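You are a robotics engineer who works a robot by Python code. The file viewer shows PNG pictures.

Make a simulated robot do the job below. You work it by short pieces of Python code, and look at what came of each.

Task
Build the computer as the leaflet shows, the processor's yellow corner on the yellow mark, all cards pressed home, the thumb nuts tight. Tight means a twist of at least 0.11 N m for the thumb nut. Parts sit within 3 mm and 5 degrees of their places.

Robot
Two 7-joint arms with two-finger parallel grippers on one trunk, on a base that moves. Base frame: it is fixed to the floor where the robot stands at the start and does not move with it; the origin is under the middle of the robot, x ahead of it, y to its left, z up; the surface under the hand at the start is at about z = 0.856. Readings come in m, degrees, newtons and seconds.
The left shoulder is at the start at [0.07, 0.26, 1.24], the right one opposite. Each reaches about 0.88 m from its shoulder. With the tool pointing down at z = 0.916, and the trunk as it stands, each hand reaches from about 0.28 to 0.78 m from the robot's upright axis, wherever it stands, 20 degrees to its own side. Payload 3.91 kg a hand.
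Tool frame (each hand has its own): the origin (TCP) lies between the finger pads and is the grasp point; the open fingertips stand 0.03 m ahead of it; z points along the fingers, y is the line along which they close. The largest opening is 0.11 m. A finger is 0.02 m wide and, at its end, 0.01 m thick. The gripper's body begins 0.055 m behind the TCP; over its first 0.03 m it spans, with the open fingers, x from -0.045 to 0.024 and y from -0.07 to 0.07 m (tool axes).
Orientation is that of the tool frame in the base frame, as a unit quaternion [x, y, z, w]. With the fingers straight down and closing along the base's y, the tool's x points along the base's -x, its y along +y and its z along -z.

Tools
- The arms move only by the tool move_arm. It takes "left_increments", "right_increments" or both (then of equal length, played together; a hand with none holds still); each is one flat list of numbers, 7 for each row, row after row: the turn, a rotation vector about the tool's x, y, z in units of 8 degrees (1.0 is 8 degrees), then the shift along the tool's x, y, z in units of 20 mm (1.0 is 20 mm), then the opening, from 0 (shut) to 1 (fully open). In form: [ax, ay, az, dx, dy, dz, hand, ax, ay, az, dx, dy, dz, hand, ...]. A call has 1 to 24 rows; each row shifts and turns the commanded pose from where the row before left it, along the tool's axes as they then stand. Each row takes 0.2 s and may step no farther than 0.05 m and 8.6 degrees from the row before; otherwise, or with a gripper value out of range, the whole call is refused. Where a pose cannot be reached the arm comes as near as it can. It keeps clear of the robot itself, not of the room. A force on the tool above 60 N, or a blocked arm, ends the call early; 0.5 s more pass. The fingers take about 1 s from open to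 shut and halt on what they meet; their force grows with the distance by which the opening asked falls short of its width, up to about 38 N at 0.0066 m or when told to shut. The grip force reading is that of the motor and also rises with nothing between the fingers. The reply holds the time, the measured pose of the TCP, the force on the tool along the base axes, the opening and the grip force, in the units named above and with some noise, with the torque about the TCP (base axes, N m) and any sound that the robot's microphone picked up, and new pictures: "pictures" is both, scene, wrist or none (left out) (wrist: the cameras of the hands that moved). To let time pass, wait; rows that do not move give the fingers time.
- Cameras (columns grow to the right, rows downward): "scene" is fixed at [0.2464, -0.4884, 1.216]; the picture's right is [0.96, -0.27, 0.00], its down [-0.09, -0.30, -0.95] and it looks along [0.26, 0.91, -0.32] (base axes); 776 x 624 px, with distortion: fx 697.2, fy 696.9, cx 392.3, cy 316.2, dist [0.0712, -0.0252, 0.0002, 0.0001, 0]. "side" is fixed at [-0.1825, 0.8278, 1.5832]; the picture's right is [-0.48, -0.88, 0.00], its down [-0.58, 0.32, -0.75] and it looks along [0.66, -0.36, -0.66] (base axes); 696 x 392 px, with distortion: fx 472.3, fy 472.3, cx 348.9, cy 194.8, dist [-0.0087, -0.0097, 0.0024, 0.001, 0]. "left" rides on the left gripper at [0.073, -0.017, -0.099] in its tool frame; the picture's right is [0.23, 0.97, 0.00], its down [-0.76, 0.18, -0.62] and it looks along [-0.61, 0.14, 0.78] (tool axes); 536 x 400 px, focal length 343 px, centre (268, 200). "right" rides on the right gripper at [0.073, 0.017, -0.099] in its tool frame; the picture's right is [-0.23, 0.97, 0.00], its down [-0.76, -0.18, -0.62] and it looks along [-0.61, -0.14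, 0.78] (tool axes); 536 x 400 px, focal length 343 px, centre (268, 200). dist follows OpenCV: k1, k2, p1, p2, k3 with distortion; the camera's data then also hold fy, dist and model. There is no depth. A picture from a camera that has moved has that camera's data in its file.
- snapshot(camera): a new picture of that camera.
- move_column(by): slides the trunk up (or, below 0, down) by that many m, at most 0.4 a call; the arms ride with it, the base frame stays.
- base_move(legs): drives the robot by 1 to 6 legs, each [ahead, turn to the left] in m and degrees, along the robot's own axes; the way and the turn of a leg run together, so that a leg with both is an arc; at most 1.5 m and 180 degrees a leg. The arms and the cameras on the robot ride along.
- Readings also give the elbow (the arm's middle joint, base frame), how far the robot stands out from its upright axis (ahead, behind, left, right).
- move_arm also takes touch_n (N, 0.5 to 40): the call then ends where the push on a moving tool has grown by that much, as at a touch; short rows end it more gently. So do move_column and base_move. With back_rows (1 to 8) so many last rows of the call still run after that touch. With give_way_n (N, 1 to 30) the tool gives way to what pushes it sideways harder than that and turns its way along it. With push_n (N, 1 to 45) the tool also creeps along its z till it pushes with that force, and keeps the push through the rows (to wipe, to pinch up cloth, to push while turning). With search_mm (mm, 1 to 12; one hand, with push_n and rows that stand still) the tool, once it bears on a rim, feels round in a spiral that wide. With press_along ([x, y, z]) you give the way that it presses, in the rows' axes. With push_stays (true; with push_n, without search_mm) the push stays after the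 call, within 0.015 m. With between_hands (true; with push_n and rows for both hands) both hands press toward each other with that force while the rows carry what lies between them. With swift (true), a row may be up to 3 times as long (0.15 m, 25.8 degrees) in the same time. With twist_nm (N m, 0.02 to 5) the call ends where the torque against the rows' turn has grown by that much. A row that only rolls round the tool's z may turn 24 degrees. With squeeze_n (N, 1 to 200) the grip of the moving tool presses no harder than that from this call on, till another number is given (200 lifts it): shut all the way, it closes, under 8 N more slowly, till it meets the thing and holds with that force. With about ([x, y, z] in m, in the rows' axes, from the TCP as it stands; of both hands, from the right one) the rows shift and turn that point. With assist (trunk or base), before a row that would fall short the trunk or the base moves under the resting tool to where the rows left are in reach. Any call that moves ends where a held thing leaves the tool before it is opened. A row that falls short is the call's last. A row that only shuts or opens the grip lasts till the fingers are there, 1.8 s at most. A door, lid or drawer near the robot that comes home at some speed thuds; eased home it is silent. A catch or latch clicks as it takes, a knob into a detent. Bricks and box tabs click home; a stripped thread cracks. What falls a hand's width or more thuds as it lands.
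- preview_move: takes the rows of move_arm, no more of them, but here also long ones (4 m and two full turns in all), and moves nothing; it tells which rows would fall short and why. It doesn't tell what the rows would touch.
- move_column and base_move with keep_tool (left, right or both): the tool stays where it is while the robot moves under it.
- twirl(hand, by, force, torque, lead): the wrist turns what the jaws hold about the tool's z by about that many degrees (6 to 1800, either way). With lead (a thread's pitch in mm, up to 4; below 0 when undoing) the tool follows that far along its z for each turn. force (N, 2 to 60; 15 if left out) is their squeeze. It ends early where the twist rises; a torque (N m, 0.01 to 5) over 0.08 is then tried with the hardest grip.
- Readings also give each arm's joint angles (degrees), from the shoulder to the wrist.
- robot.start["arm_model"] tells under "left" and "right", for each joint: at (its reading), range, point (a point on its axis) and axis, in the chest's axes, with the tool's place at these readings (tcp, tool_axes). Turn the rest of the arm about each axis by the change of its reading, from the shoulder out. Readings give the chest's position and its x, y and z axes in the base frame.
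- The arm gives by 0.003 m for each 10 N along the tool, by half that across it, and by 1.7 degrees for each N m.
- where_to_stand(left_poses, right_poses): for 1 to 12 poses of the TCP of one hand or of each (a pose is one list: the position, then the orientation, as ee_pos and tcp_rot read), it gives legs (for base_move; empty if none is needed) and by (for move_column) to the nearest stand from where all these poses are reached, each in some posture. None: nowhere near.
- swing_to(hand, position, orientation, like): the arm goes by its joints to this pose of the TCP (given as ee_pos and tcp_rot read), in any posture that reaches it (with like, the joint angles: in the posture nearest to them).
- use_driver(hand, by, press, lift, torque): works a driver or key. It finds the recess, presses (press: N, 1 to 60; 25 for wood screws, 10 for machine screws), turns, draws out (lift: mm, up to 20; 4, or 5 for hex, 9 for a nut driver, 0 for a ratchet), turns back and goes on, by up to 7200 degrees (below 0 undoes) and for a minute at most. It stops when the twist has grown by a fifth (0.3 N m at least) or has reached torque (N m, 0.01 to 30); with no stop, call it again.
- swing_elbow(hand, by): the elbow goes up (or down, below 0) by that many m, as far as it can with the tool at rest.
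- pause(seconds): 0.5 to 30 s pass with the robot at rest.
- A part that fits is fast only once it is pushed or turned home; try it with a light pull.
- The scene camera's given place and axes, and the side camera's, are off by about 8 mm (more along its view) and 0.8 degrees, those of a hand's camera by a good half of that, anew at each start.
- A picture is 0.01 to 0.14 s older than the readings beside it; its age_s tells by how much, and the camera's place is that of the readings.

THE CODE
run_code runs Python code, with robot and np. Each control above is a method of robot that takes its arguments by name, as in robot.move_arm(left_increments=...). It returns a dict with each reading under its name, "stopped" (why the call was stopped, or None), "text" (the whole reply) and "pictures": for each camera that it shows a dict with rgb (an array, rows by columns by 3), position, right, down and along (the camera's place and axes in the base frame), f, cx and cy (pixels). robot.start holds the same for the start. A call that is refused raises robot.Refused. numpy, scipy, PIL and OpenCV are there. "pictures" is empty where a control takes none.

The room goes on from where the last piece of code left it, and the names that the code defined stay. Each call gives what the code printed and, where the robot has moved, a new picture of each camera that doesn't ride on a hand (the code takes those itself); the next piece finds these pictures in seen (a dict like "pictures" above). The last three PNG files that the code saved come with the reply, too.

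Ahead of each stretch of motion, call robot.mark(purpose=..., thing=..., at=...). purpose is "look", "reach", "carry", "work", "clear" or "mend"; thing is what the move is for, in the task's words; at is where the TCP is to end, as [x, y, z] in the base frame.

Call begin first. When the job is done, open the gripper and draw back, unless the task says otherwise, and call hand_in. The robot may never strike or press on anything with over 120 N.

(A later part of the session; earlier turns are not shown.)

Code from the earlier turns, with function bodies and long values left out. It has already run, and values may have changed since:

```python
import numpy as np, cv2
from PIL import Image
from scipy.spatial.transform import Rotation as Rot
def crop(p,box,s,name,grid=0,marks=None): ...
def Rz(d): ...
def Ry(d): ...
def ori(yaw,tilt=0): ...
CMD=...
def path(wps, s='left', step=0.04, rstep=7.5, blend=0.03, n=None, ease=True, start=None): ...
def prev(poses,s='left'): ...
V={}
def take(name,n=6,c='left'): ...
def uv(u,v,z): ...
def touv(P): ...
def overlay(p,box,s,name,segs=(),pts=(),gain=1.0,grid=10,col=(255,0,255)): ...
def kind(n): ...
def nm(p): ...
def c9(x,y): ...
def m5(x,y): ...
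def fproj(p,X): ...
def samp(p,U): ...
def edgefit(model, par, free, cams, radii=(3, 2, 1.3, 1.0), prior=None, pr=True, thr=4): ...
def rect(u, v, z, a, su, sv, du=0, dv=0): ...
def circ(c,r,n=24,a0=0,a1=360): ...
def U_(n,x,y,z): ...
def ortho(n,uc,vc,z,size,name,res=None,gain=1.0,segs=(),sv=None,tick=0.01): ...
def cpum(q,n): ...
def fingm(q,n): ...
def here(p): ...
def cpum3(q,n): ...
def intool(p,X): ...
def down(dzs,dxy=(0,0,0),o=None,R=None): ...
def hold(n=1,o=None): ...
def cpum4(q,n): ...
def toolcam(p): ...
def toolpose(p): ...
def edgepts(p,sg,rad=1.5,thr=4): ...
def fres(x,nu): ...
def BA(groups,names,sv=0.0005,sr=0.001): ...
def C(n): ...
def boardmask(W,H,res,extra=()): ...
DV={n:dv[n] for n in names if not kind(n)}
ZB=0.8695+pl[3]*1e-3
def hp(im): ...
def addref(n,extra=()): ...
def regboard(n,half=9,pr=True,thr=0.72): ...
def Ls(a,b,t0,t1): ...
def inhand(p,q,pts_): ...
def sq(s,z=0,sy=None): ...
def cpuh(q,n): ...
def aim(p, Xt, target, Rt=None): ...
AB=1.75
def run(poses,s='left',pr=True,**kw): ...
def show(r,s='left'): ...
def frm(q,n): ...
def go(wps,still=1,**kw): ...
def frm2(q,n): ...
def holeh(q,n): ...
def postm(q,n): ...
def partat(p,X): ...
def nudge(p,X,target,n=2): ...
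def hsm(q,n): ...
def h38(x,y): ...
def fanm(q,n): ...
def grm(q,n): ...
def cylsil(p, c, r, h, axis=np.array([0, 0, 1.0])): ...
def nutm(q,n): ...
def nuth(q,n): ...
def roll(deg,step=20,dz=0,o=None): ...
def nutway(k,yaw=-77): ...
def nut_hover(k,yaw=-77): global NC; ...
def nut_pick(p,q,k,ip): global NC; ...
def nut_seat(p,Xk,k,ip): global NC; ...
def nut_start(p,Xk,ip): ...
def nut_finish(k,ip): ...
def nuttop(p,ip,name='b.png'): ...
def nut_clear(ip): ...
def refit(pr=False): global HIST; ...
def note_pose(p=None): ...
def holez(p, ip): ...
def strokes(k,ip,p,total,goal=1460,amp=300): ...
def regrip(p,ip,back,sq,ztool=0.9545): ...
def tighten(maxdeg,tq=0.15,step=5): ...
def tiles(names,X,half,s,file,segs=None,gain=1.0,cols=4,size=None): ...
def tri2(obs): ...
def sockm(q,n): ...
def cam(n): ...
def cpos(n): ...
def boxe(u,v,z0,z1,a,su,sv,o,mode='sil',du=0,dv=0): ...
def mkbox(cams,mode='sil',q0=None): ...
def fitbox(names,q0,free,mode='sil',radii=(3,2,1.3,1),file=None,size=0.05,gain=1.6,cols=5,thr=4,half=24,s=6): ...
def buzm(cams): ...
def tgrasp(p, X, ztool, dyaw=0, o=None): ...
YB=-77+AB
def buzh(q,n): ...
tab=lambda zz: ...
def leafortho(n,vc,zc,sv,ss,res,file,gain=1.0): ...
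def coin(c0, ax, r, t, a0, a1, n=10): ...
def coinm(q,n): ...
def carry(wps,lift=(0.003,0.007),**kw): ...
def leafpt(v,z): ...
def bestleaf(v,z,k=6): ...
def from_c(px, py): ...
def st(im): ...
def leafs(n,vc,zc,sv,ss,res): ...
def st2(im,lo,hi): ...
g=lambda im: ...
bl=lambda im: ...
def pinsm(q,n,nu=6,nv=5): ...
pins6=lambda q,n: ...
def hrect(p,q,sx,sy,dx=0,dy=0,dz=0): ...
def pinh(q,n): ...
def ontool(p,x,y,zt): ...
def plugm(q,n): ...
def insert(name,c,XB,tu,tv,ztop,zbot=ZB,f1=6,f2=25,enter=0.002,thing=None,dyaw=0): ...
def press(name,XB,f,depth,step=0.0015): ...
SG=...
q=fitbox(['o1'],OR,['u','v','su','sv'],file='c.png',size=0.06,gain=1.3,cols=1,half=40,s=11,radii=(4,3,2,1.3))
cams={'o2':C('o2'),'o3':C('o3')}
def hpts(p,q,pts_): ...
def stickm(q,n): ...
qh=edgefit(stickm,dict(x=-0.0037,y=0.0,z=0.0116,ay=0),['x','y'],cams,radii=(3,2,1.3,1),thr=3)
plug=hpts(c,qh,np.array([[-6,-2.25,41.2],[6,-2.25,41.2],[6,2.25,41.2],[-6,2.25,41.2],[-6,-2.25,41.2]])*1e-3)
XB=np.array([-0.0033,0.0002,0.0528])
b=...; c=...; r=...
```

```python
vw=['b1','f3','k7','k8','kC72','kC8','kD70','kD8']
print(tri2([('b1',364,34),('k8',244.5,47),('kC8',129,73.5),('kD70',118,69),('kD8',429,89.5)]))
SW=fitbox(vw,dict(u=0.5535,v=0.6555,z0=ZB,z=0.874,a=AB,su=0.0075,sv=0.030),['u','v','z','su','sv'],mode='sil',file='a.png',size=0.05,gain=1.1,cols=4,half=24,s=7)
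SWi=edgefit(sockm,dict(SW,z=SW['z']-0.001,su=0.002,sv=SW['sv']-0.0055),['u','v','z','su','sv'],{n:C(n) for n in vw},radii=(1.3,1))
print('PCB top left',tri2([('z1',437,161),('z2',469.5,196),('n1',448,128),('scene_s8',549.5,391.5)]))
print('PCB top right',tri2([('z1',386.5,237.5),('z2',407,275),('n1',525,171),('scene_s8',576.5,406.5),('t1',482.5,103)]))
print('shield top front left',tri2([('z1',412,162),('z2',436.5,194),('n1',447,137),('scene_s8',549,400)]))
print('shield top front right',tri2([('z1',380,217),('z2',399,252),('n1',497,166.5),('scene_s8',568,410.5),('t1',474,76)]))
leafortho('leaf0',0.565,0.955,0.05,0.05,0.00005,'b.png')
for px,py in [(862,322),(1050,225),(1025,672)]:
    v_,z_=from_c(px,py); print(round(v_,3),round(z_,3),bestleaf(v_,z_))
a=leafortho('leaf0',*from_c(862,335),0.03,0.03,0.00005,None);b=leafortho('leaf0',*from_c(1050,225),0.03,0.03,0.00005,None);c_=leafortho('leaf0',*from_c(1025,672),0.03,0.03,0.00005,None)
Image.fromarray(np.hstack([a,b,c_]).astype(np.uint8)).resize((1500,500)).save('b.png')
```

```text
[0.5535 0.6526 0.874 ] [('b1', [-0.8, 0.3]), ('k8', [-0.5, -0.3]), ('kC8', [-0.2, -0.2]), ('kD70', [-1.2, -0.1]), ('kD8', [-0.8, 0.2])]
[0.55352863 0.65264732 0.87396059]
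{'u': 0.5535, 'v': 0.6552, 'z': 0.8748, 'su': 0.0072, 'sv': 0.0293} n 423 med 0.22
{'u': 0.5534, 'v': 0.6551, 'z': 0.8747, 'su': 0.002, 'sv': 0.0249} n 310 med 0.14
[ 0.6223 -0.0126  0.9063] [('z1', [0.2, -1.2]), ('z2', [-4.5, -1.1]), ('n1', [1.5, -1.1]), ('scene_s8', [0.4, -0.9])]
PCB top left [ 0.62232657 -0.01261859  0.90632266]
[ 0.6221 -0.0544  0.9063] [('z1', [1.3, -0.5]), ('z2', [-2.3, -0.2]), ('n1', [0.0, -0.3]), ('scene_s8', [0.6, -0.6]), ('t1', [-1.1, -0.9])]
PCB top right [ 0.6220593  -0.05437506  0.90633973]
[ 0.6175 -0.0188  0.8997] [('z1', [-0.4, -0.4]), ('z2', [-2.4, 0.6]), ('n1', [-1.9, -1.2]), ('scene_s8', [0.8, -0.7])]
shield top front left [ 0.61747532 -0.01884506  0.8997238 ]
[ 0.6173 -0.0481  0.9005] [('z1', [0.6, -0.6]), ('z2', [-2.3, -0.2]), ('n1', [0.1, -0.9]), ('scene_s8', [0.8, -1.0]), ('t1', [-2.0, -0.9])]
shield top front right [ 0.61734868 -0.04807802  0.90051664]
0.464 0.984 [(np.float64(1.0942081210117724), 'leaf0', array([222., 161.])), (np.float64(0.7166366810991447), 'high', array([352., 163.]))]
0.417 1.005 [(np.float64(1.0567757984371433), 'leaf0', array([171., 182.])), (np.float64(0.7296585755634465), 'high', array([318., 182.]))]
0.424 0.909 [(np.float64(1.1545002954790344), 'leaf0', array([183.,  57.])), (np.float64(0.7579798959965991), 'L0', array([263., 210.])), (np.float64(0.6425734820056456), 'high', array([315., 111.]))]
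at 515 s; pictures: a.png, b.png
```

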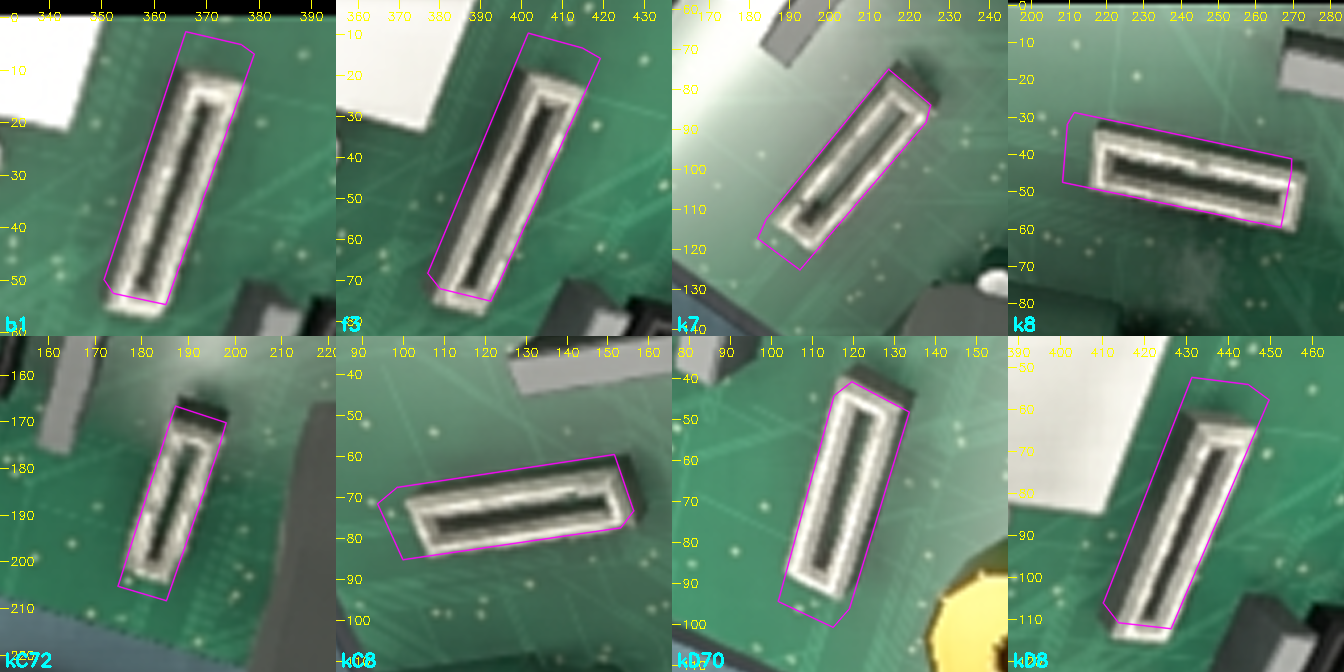

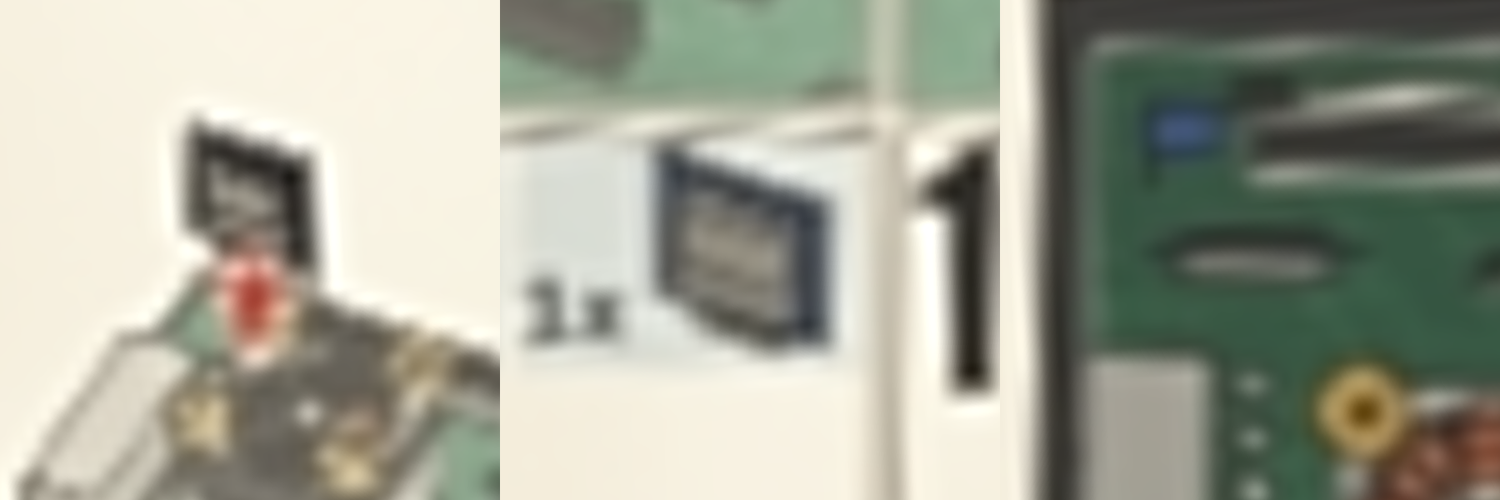

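```python
SW=fitbox(vw,dict(u=0.5535,v=0.6527,z0=ZB,z=0.8745,a=AB,su=0.0075,sv=0.0285),['u','v','z','su','sv'],mode='sil',file='a.png',size=0.05,gain=1.1,cols=4,half=24,s=7,radii=(2,1.3,1))
SWi=edgefit(sockm,dict(SW,z=SW['z']-0.001,su=0.002,sv=SW['sv']-0.0055),['u','v','z','su','sv'],{n:C(n) for n in vw},radii=(1.3,1))
print('I/O top corner',tri2([('b1',343.5,21.7),('f3',376,34),('kD8',409.5,85),('k3',325,139),('kB3',390,211.5),('kC3',412.5,143)]))
tiles(['b1','kD8','k3','kB3','kC3','kD3','k8','kC8'],uv(0.52,0.665,0.89),40,4,'b.png',cols=4,size=0.10)
```

```text
{'u': 0.5536, 'v': 0.6524, 'z': 0.8747, 'su': 0.0072, 'sv': 0.0276} n 448 med 0.15
{'u': 0.5535, 'v': 0.6524, 'z': 0.8747, 'su': 0.002, 'sv': 0.0223} n 287 med 0.11
[0.5326 0.6603 0.8957] [('b1', [-0.4, -0.5]), ('f3', [-0.5, -0.6]), ('kD8', [-0.2, -0.3]), ('k3', [-0.4, -0.5]), ('kB3', [-0.4, 0.6]), ('kC3', [-0.2, 1.1])]
I/O top corner [0.5326446  0.66027589 0.8956683 ]
at 515 s; pictures: a.png, b.png
```

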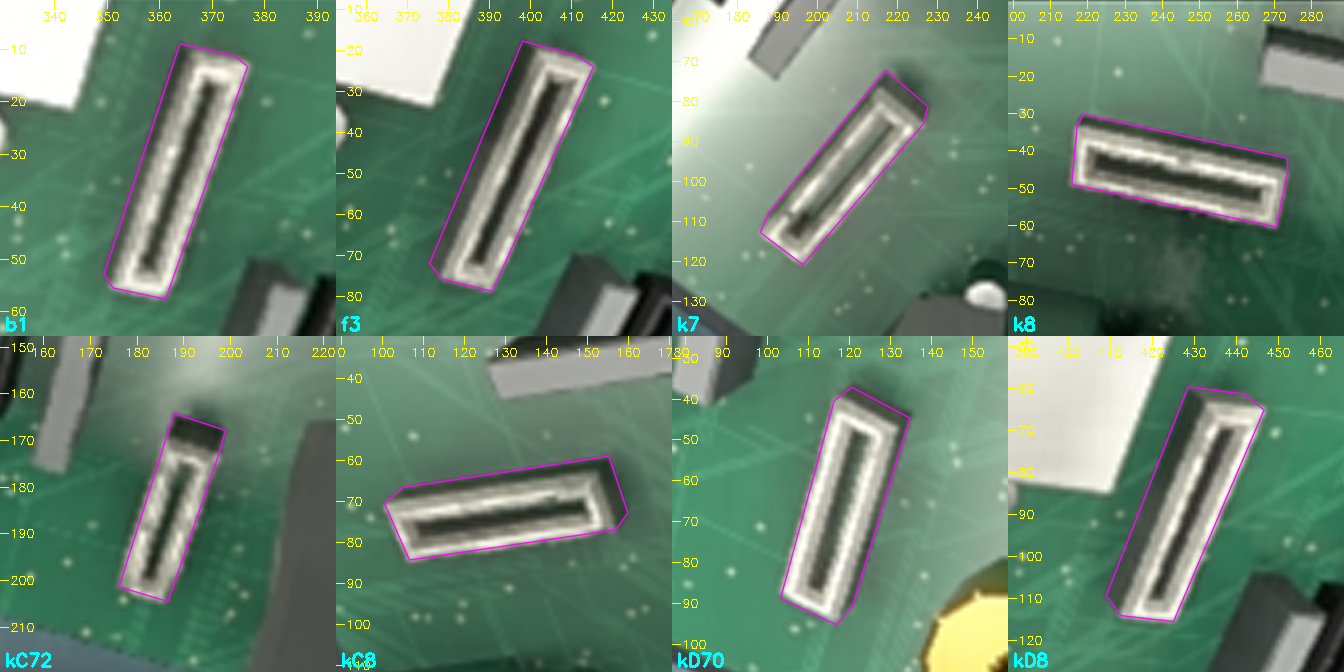

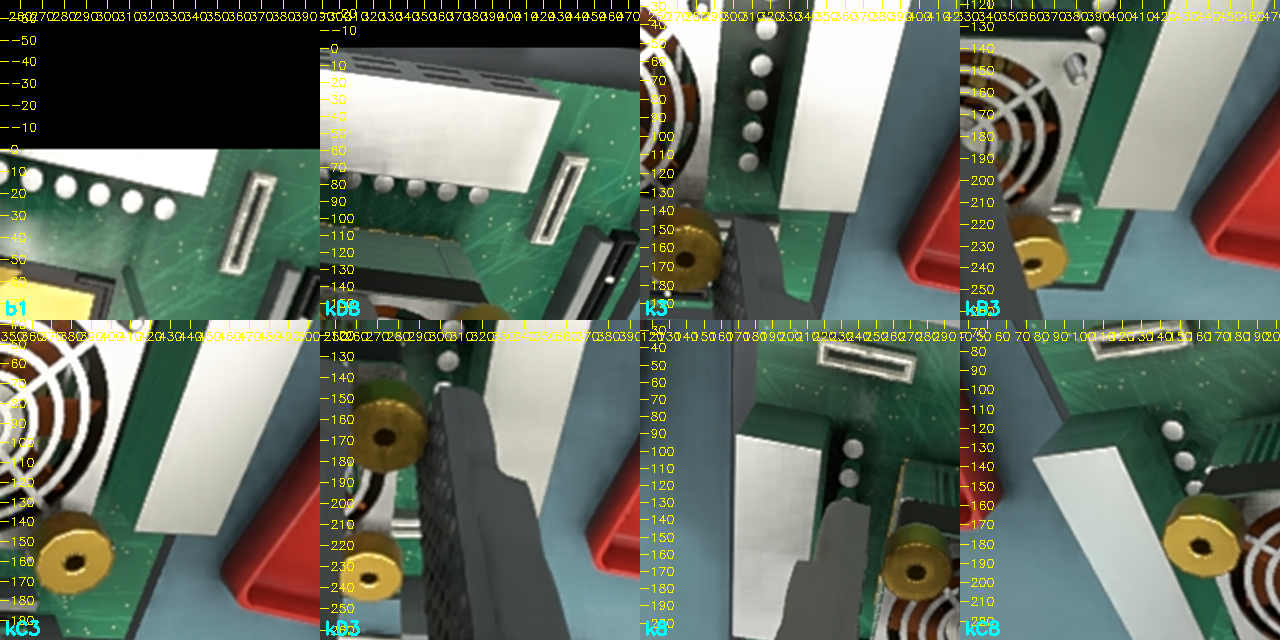

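```python
robot.mark(purpose="clear",thing="orange stick",at=uv(SG['u'],SG['v'],0.97).tolist())
run(hold(1,0.18))
HIST=[]; note_pose()
P_,R_=CMD['left']
WL=np.array([0.6202,-0.0335,0.9063])
robot.mark(purpose="reach",thing="WLAN card",at=uv(WL[0],WL[1],0.918).tolist())
wps=[(P_+[0,0,0.058],None,0.18),(uv(0.56,0.22,0.99),ori(-112),0.22),(uv(WL[0]-0.001,WL[1]+0.001,0.995),ori(-77),0.22),(uv(WL[0]-0.001,WL[1]+0.001,0.946),ori(-77),0.22)]
prev(path(wps,step=0.045,blend=0.06))
go(wps,still=2)
p=take('w1'); here(p); note_pose(p)
c=C('w1')
def wlanm(q,n):
    P=lambda du,dv,z: uv(q['u']+du,q['v']+dv,q['z']+z)
    return [[P(0.0008,0.021,0),P(0.0008,-0.021,0)],[P(0.0008,0.021,0),P(0.0008,0.021,-0.026)],[P(-0.0048,0.0148,-0.0062),P(-0.0048,-0.0148,-0.0062)],[P(-0.0048,0.0148,-0.0062),P(-0.0008,0.0148,-0.0062)],[P(-0.0008,-0.021,0),P(0.0008,-0.021,0)],[P(-0.0008,0.021,0),P(0.0008,0.021,0)]]
q=dict(u=0.6222,v=-0.0335,z=0.9063)
overlay(c,[0,0,536,400],2.4,'a.png',grid=50)
overlay(c,[230,50,330,200],7,'b.png',wlanm(q,0),gain=1.5)
```

```text
t=516.3 uv=[0.5418 0.4989 0.9209] ypr=[-165.05, 0.13, -0.1] dP=[ 0.5  0.2 -0.2] F=[0.1, 1.0, 0.2] T=[0.01, -0.01, -0.02] w=0.0204 g=0.0 q=[82.7, 82.5, -124.4, 88.0, -48.3, 0.3, -63.0]
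refit [ 0.5  0.2 -0.2] [ 0.08 -0.1   0.19]
every row is in reach
t=520.4 uv=[ 0.615  -0.0321  0.9452] ypr=[-77.25, 0.02, -0.16] dP=[-4.2  0.4 -0.8] F=[-0.1, 0.7, 0.4] T=[0.0, 0.03, 0.0] w=0.0242 g=0.0 q=[81.0, 17.3, -106.9, 76.2, -69.0, -3.8, 78.2]
tool uv [ 0.6147 -0.0317  0.9451] [-7.727e+01  7.000e-02 -7.000e-02] err vs cmd (uv mm) [-4.5  0.8 -0.9]
refit [-3.7  0.2 -0.7] [ 0.05  0.04 -0.31]
at 520 s; pictures: scene, side, a.png, b.png
```

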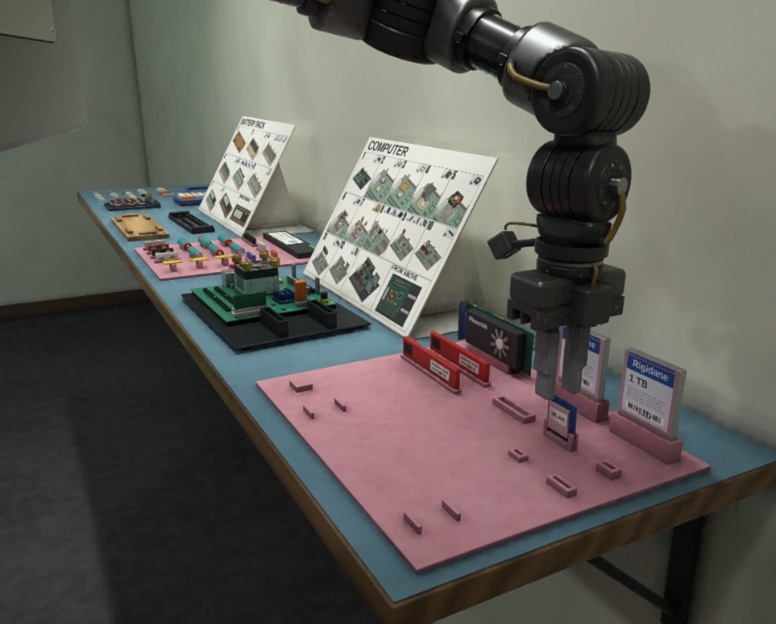

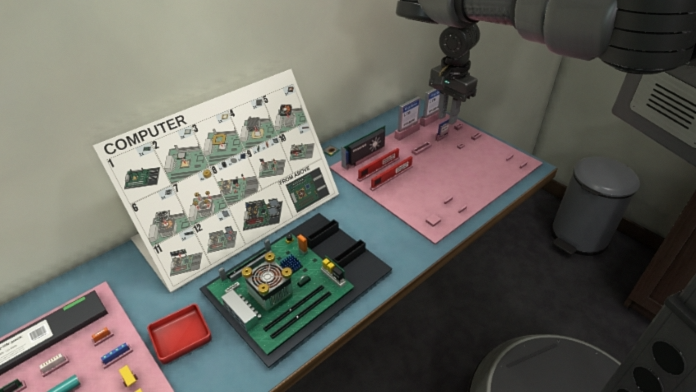

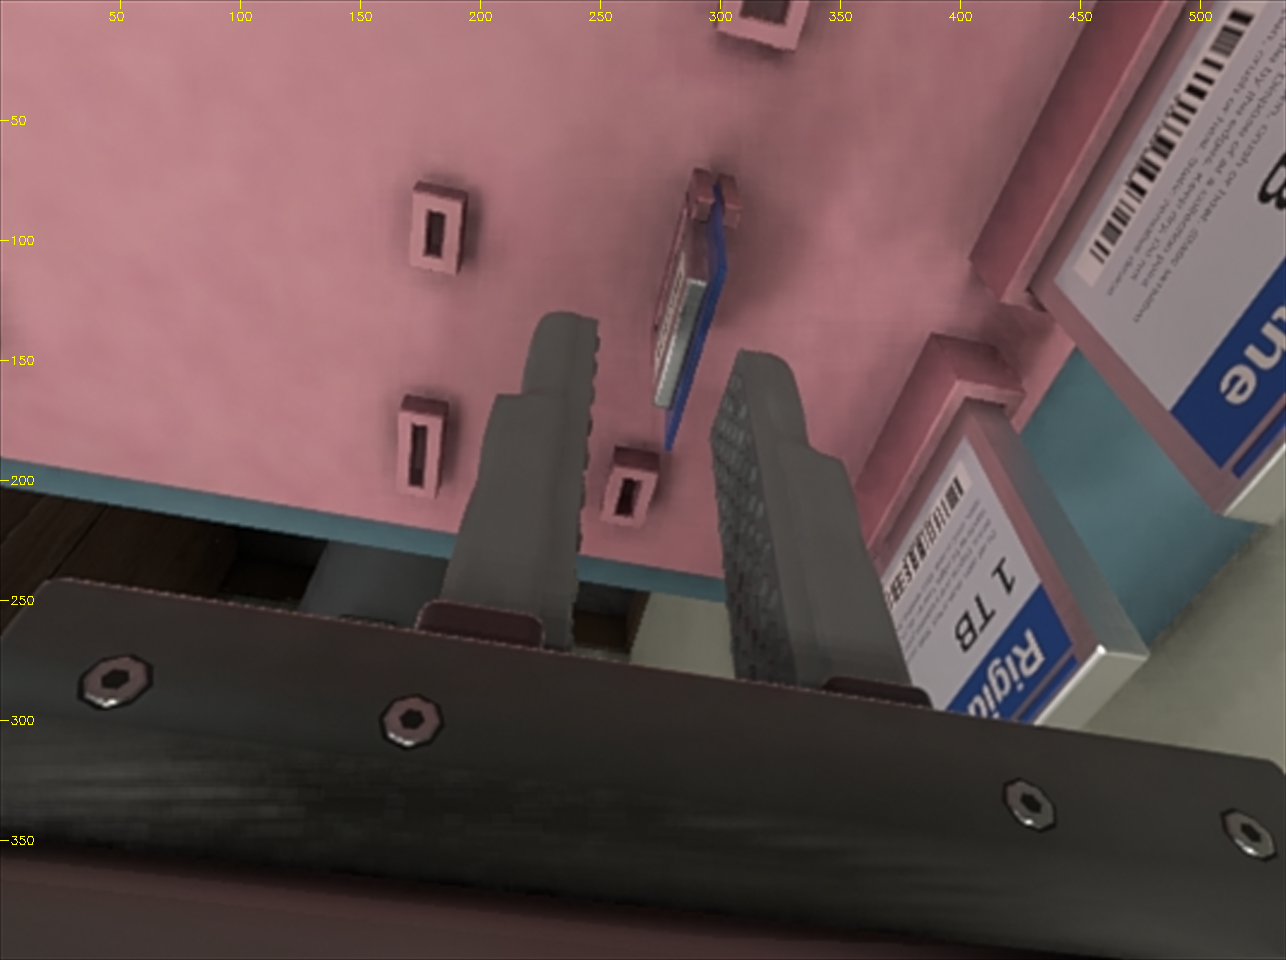

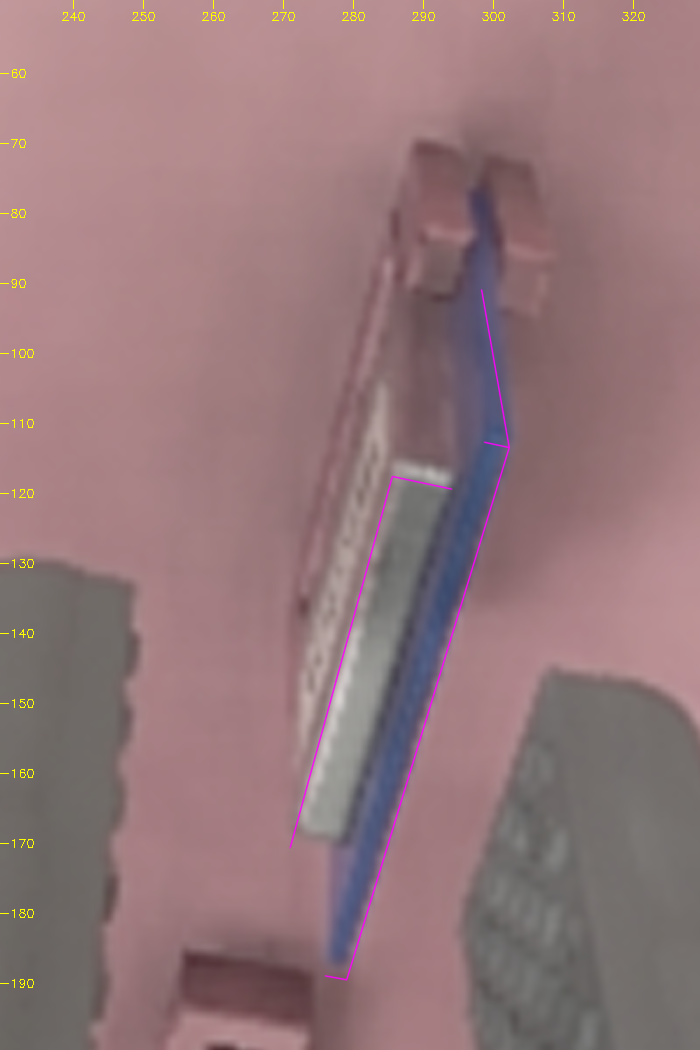

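```python
print(U_('w1',296.5,71,0.856),U_('w1',298.3,84.5,0.878))
run(tgrasp(c,uv(0.6211,-0.0328,0.9063),0.012,dyaw=0.25)+[])
r=run(hold(1,0.0))
p=take('w2'); here(p); note_pose(p)
overlay(C('w2'),[230,70,330,230],7,'c.png',gain=1.6)
```

```text
[ 0.6231 -0.0107  0.856 ] [ 0.6225 -0.0102  0.878 ]
move uv mm [  6.4  -1.1 -26.8]
t=521.4 uv=[ 0.6223 -0.0335  0.9186] ypr=[-76.76, -0.07, -0.09] dP=[ 0.4 -0.1  0.2] F=[0.3, 0.2, -0.1] T=[0.0, 0.01, 0.0] w=0.0242 g=0.0 q=[78.3, 15.6, -107.9, 70.2, -66.6, -3.5, 74.8]
t=522.2 uv=[ 0.6215 -0.035   0.9192] ypr=[-76.93, -0.03, -0.41] dP=[-0.5 -1.6  0.8] F=[-1.9, -0.5, 0.1] T=[-0.02, 0.11, -0.03] w=0.0048 g=38.6 q=[78.3, 15.5, -107.9, 70.2, -66.6, -3.4, 74.8]
tool uv [ 0.6219 -0.0346  0.9186] [-7.689e+01  1.000e-02 -3.000e-01] err vs cmd (uv mm) [-0.1 -1.2  0.2]
refit [ 0.  -0.4  0.1] [-0.04  0.08  0.02]
at 522 s; pictures: scene, side, c.png
```

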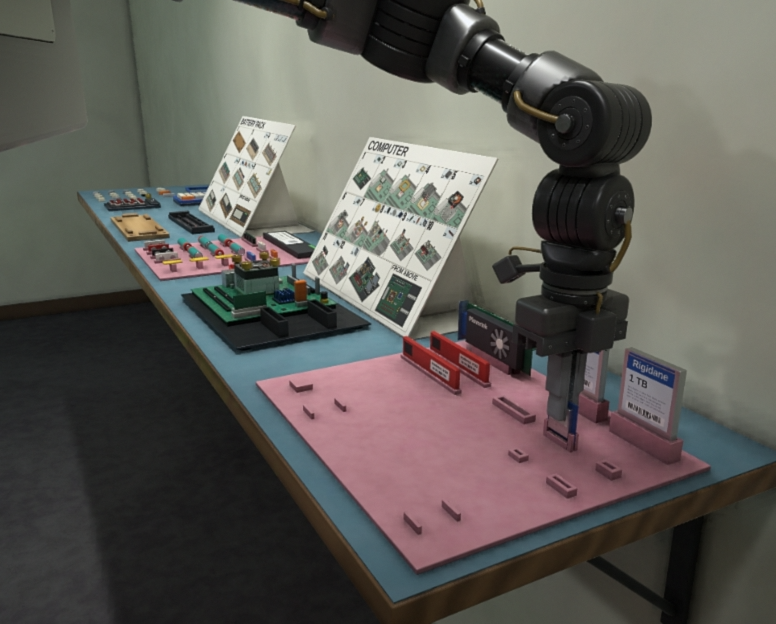

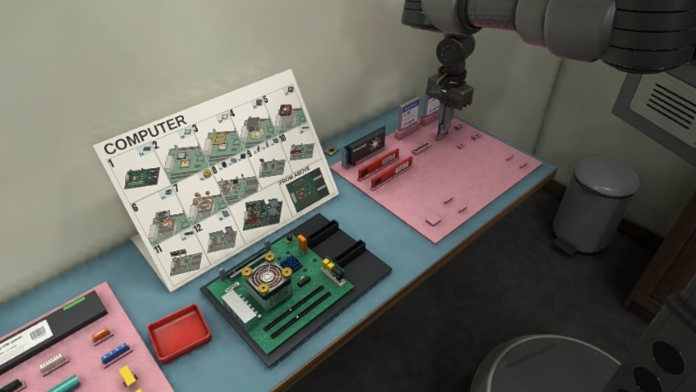

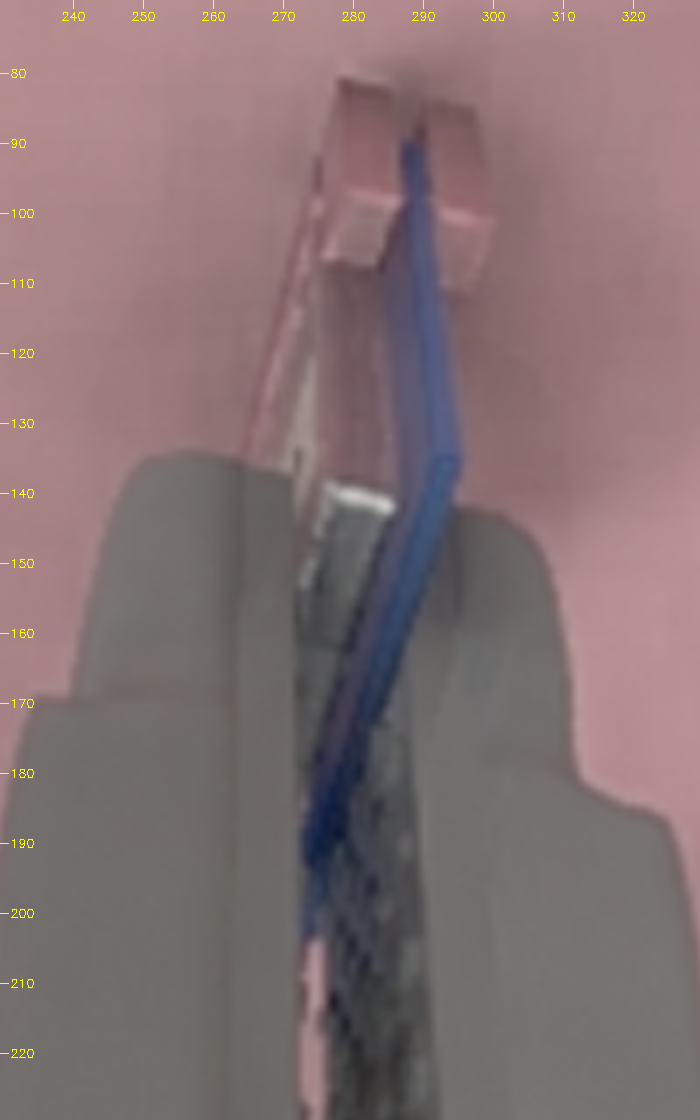

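```python
robot.mark(purpose="carry",thing="WLAN card",at=uv(SW['u']-0.002,SW['v'],0.931).tolist())
r=run(down([-0.003,-0.008,-0.014,-0.016,-0.008],dxy=uv(-0.0003,0,0)))
take('scene_w3',6,'scene'); p=take('w3',3)
crop(V['scene_w3'],[535,350,595,420],15,'a.png',10)
overlay(C('w3'),[230,70,330,230],7,'b.png',gain=1.6)
```

```text
t=523.7 uv=[ 0.621  -0.0346  0.9676] ypr=[-76.93, -0.16, -0.02] dP=[-0.6 -0.8  0.1] F=[-0.3, -0.2, -0.6] T=[0.02, 0.02, 0.0] w=0.0048 g=38.6 q=[82.7, 17.6, -105.1, 76.4, -71.7, -2.7, 78.4]
at 524 s; pictures: scene, side, a.png, b.png
```

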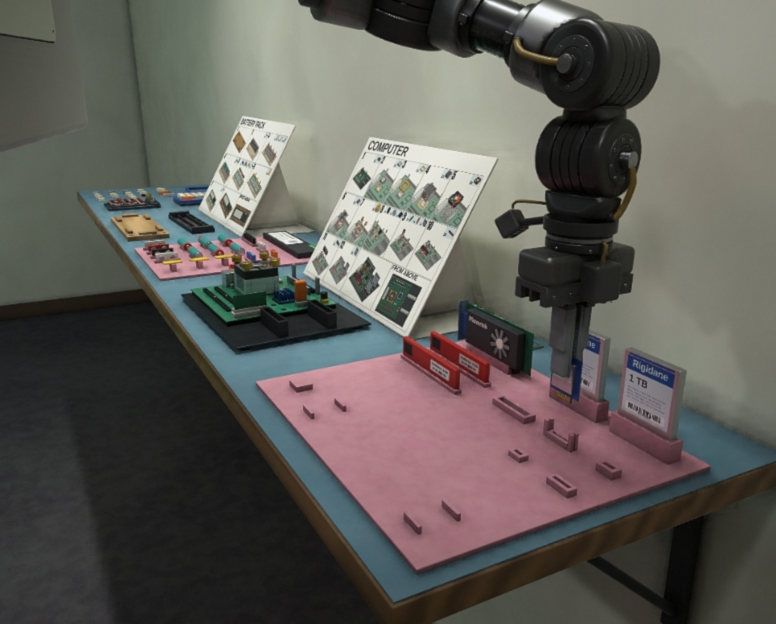

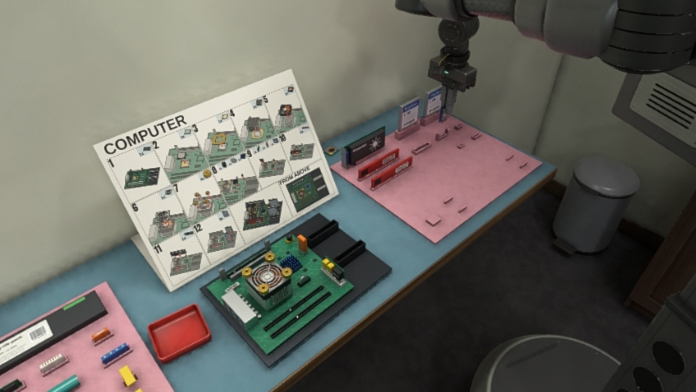

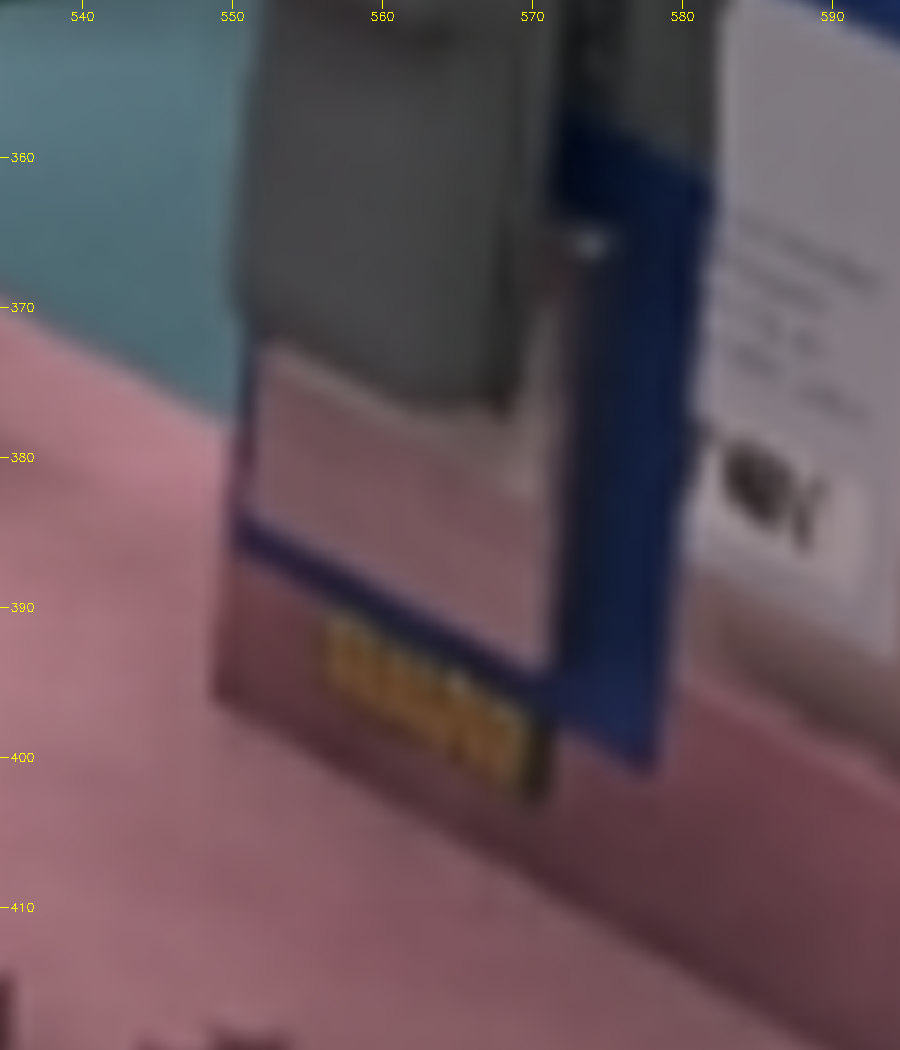

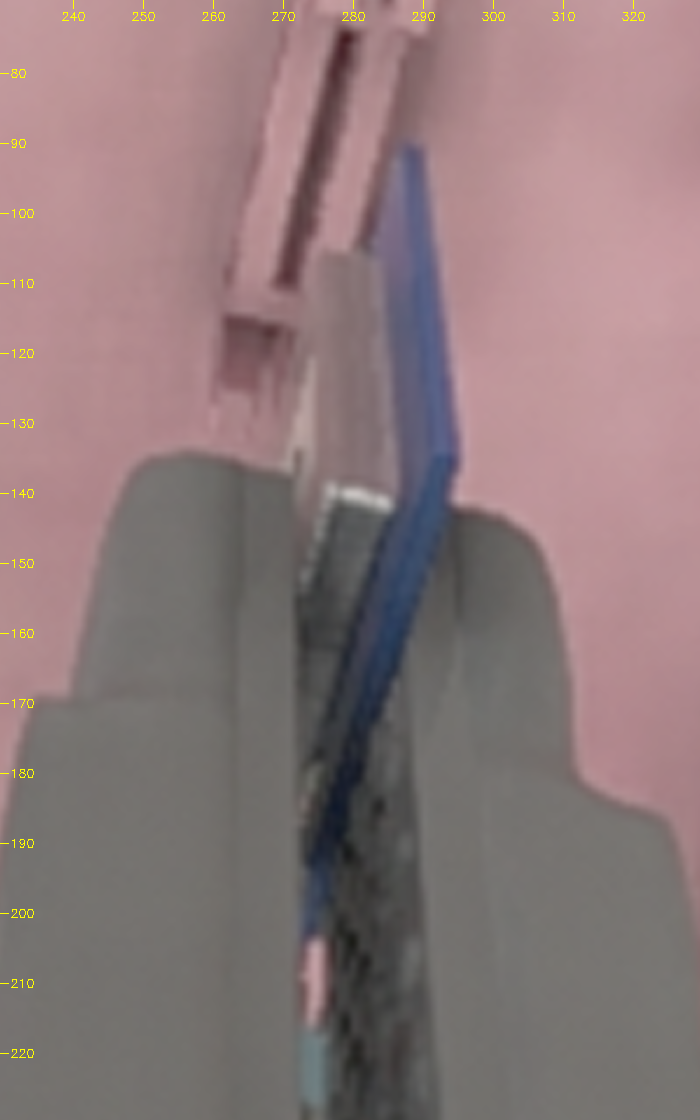

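```python
cams={'w3':C('w3')}
def wlanh(q,n):
    p=cams[n]; L=0.021; t=0.0008; H=q['H']
    return [hpts(p,q,[[L,t,0.002],[L,t,H]]),hpts(p,q,[[L,-t,H],[L,t,H]]),hpts(p,q,[[L,t,0],[0.004,t,0]]),hpts(p,q,[[L,-t,0.002],[L,-t,H]]),hpts(p,q,[[0.015,-0.0048,0.0062],[0.015,-t,0.0062]])]
qh=edgefit(wlanh,dict(x=0.0016,y=0.0021,z=0.0123,H=0.0433,ax=0,ay=0,a=0),['x','y','ax','H'],cams,radii=(3,2,1.3,1),thr=3)
overlay(cams['w3'],[260,80,310,180],10,'b.png',wlanh(qh,'w3'),gain=1.6)
XB=intool(cams['w3'],hpts(cams['w3'],qh,[[0,0,0.0503]])[0])*1e-3; print(XB)
Rw=ori(YB); tgt=uv(SW['u'],SW['v'],SW['z']+0.006)-Rw@XB
P_,R_=CMD['left']
wps=[(P_+[0,0,0.025],None,None),(uv(0.565,0.33,1.01),Rw,None),(np.r_[tgt[:2],1.008],Rw,None),(tgt,Rw,None)]
ps=path(wps,step=0.045,blend=0.06); prev(ps[:24]); print(len(ps),touv(tgt))
```

```text
{'x': 0.0006, 'y': 0.0022, 'ax': -0.02, 'H': 0.0436} n 63 med 0.12
[0.00058 0.00223 0.0626 ]
every row is in reach
19 [0.55136449 0.65177005 0.94334723]
at 524 s; pictures: scene, side, b.png
```

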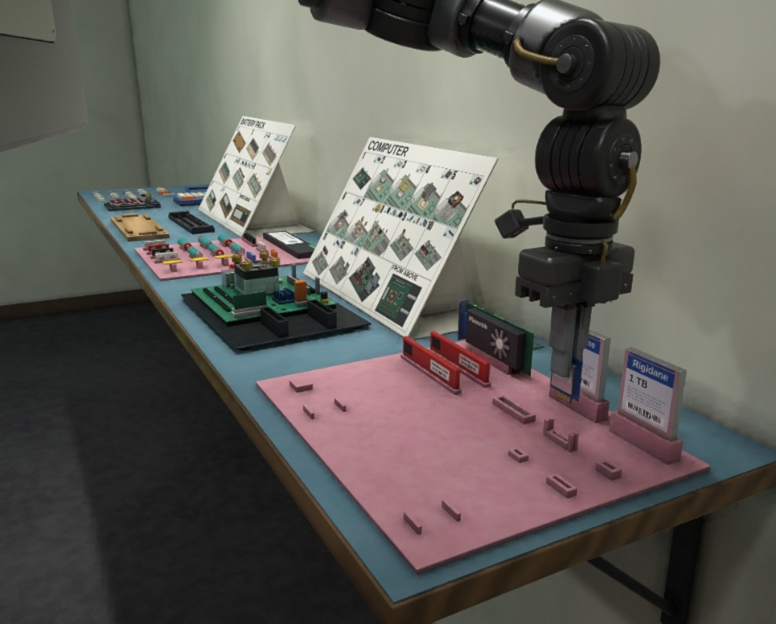

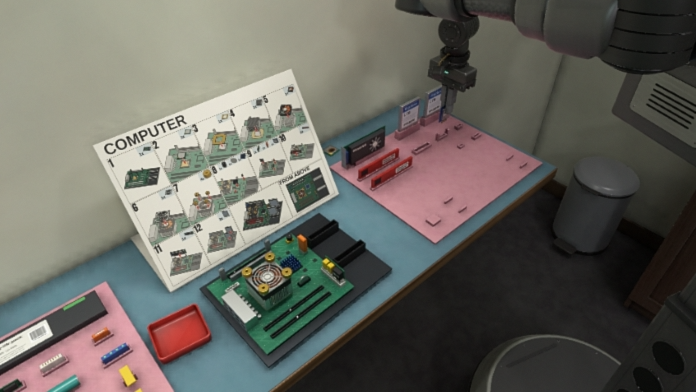

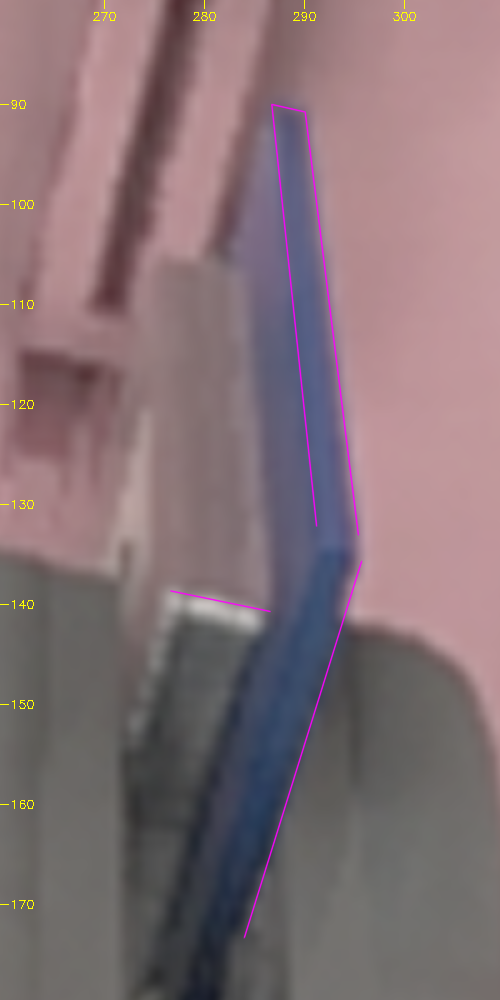

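```python
XB=np.array([0.0012,0.0021,0.0626]); tgt=uv(SW['u'],SW['v'],SW['z']+0.006)-Rw@XB
wps=[(P_+[0,0,0.025],None,None),(uv(0.565,0.33,1.01),Rw,None),(np.r_[tgt[:2],1.008],Rw,None),(tgt,Rw,None)]
go(wps,still=2)
p=take('w4'); here(p); c=regboard('w4'); print(partat(c,XB),SW['u'],SW['v'])
overlay(c,[0,0,536,400],2.4,'a.png',sockm(SW,0),grid=50)
overlay(c,[250,60,330,160],10,'b.png',sockm(SW,0),gain=1.4)
```

```text
t=528.1 uv=[0.5519 0.6498 0.9417] ypr=[-75.3, 0.0, 0.0] dP=[ 0.4 -1.4 -1.6] F=[0.2, -0.5, 1.1] T=[-0.02, 0.0, -0.02] w=0.0048 g=38.2 q=[78.2, 81.7, -123.3, 55.4, -49.8, 22.2, 3.2]
tool uv [0.5519 0.6502 0.9417] [-7.533e+01 -4.000e-02 -3.000e-02] err vs cmd (uv mm) [ 0.3 -1.  -1.7]
reg w4 n 9 inl 9 med 0.21 shift uv mm [-0.53  0.93 -0.28] rot [-0.01  0.01 -0.01] tool [0.5513 0.6511 0.9414] [-7.534e+01 -4.000e-02 -4.000e-02]
[0.55333746 0.65234608 0.87879725] 0.5535757398422066 0.652417875444798
at 528 s; pictures: scene, side, a.png, b.png
```

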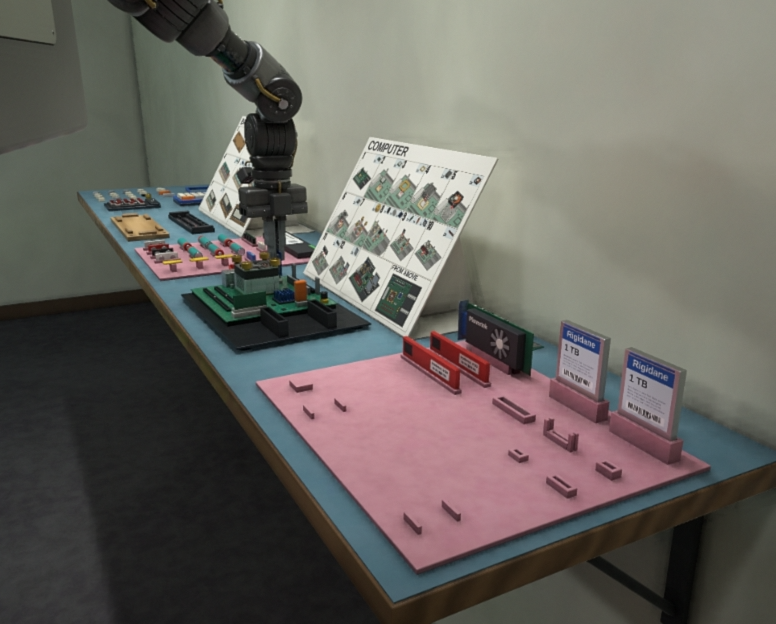

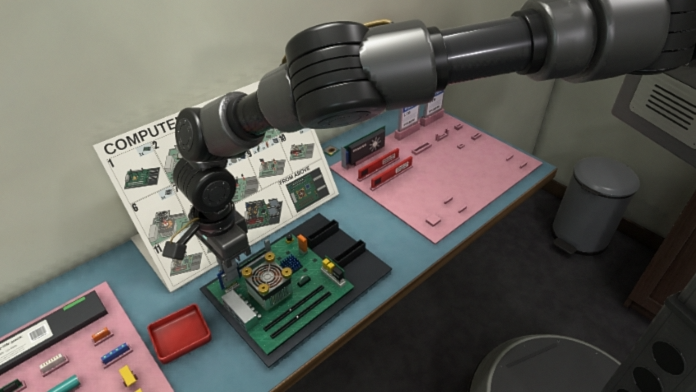

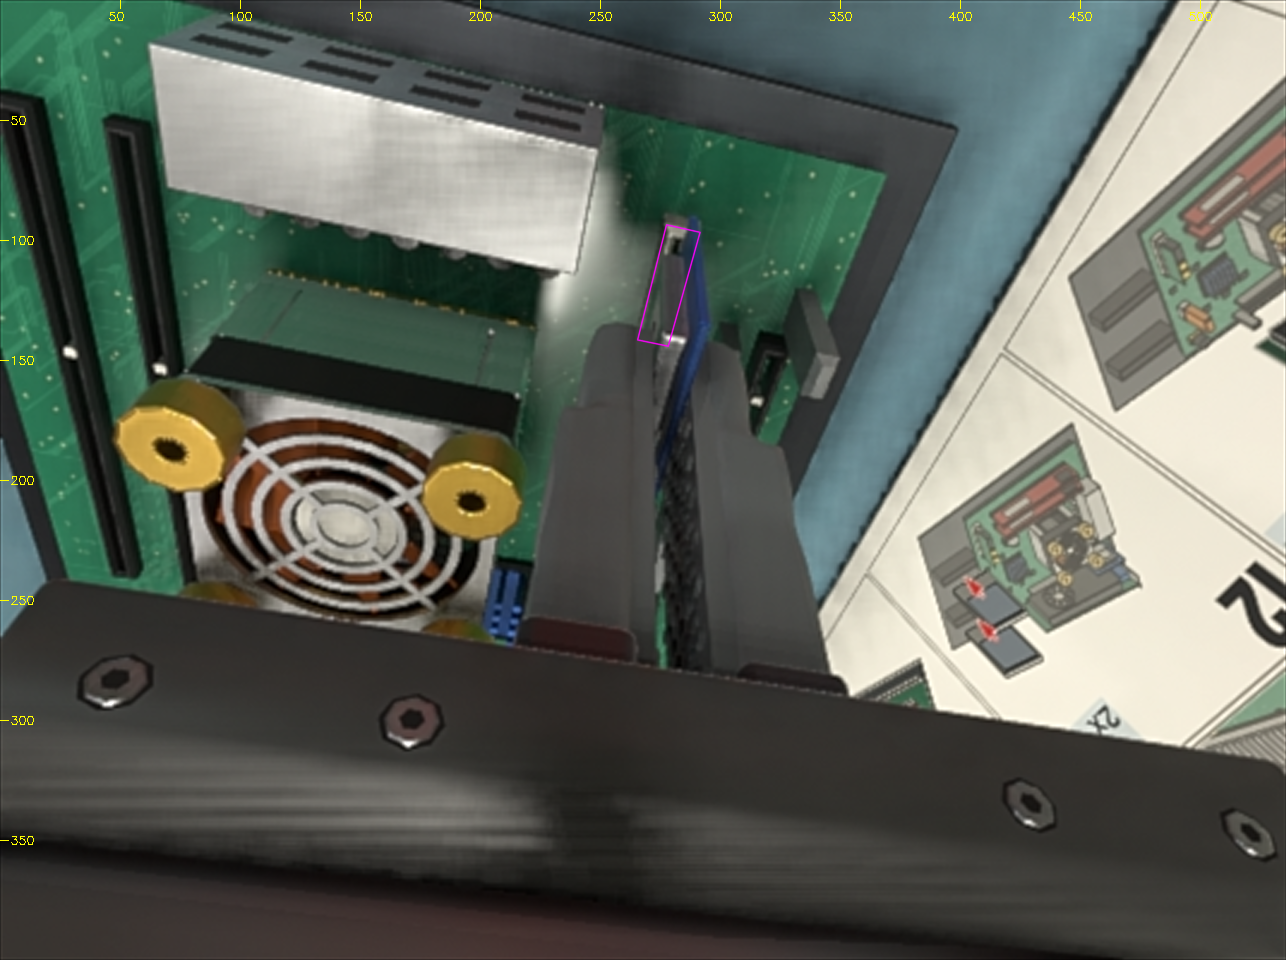

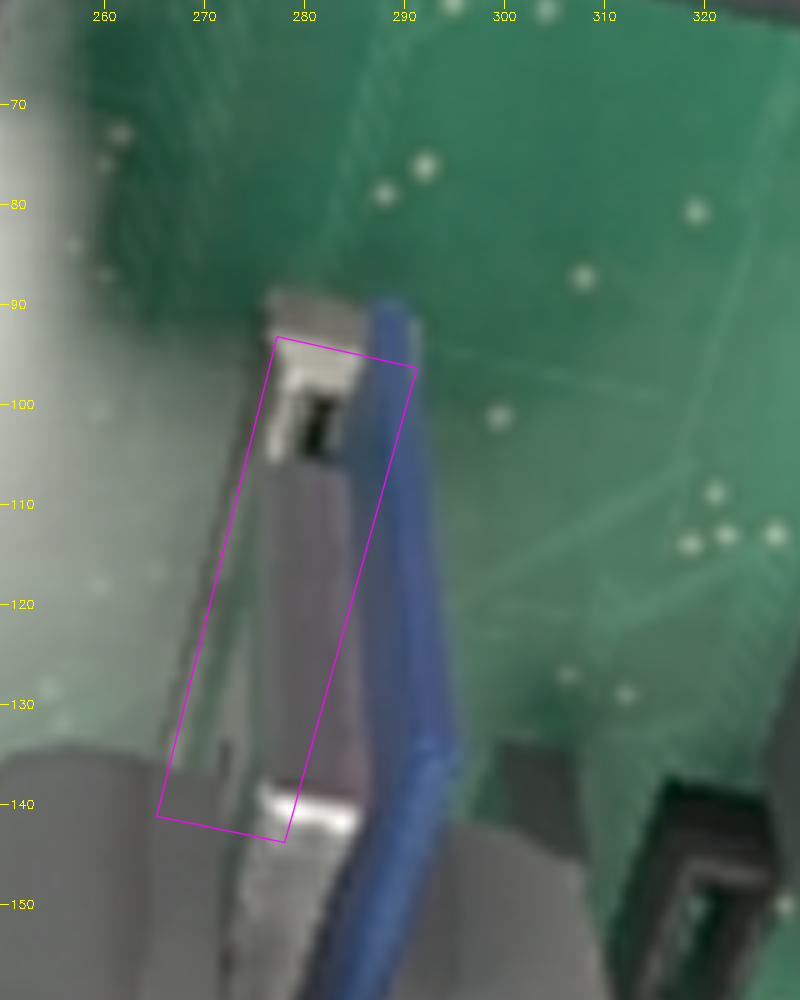

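```python
note_pose(V['w4'])
r,c,b=insert('w5',c,XB,SW['u'],SW['v'],SW['z'],f1=6)
if 'snap' not in r['text'] and b[2]<SW['z']-0.002:
    robot.mark(purpose="work",thing="WLAN card",at=uv(SW['u']-0.002,SW['v'],0.931).tolist())
    r,c,b=press('w6',XB,20,b[2]-ZB,step=0.002)
overlay(c,[250,60,330,160],10,'b.png',sockm(SW,0),gain=1.4)
```

```text
refit [ 0.2 -0.2 -0.8] [-0.06 -0.01 -0.02]
corr mm [0.24 0.07] to go 10.4
t=530.1 uv=[0.5508 0.6518 0.9376] ypr=[-75.21, 0.0, 0.0] dP=[-1.1  0.8  0. ] F=[0.7, 0.1, -0.3] T=[0.02, -0.02, 0.03] w=0.0048 g=37.9 q=[76.6, 81.1, -123.2, 54.7, -48.5, 23.0, 3.8]
   > stopped in row 7 (left hand): the force on the tool changed by as much as was asked; the commanded pose now lies on the row's line, as far along as the tool got
reg w5 n 5 inl 5 med 0.11 shift uv mm [-0.09 -0.06 -0.38] rot [-0.   -0.01 -0.01] tool [0.5512 0.6519 0.9365] [-7.523e+01 -3.000e-02 -1.000e-01]
bottom at [0.5532 0.6531 0.8739] target 0.5536 0.6524
at 530 s; pictures: scene, side, b.png
```

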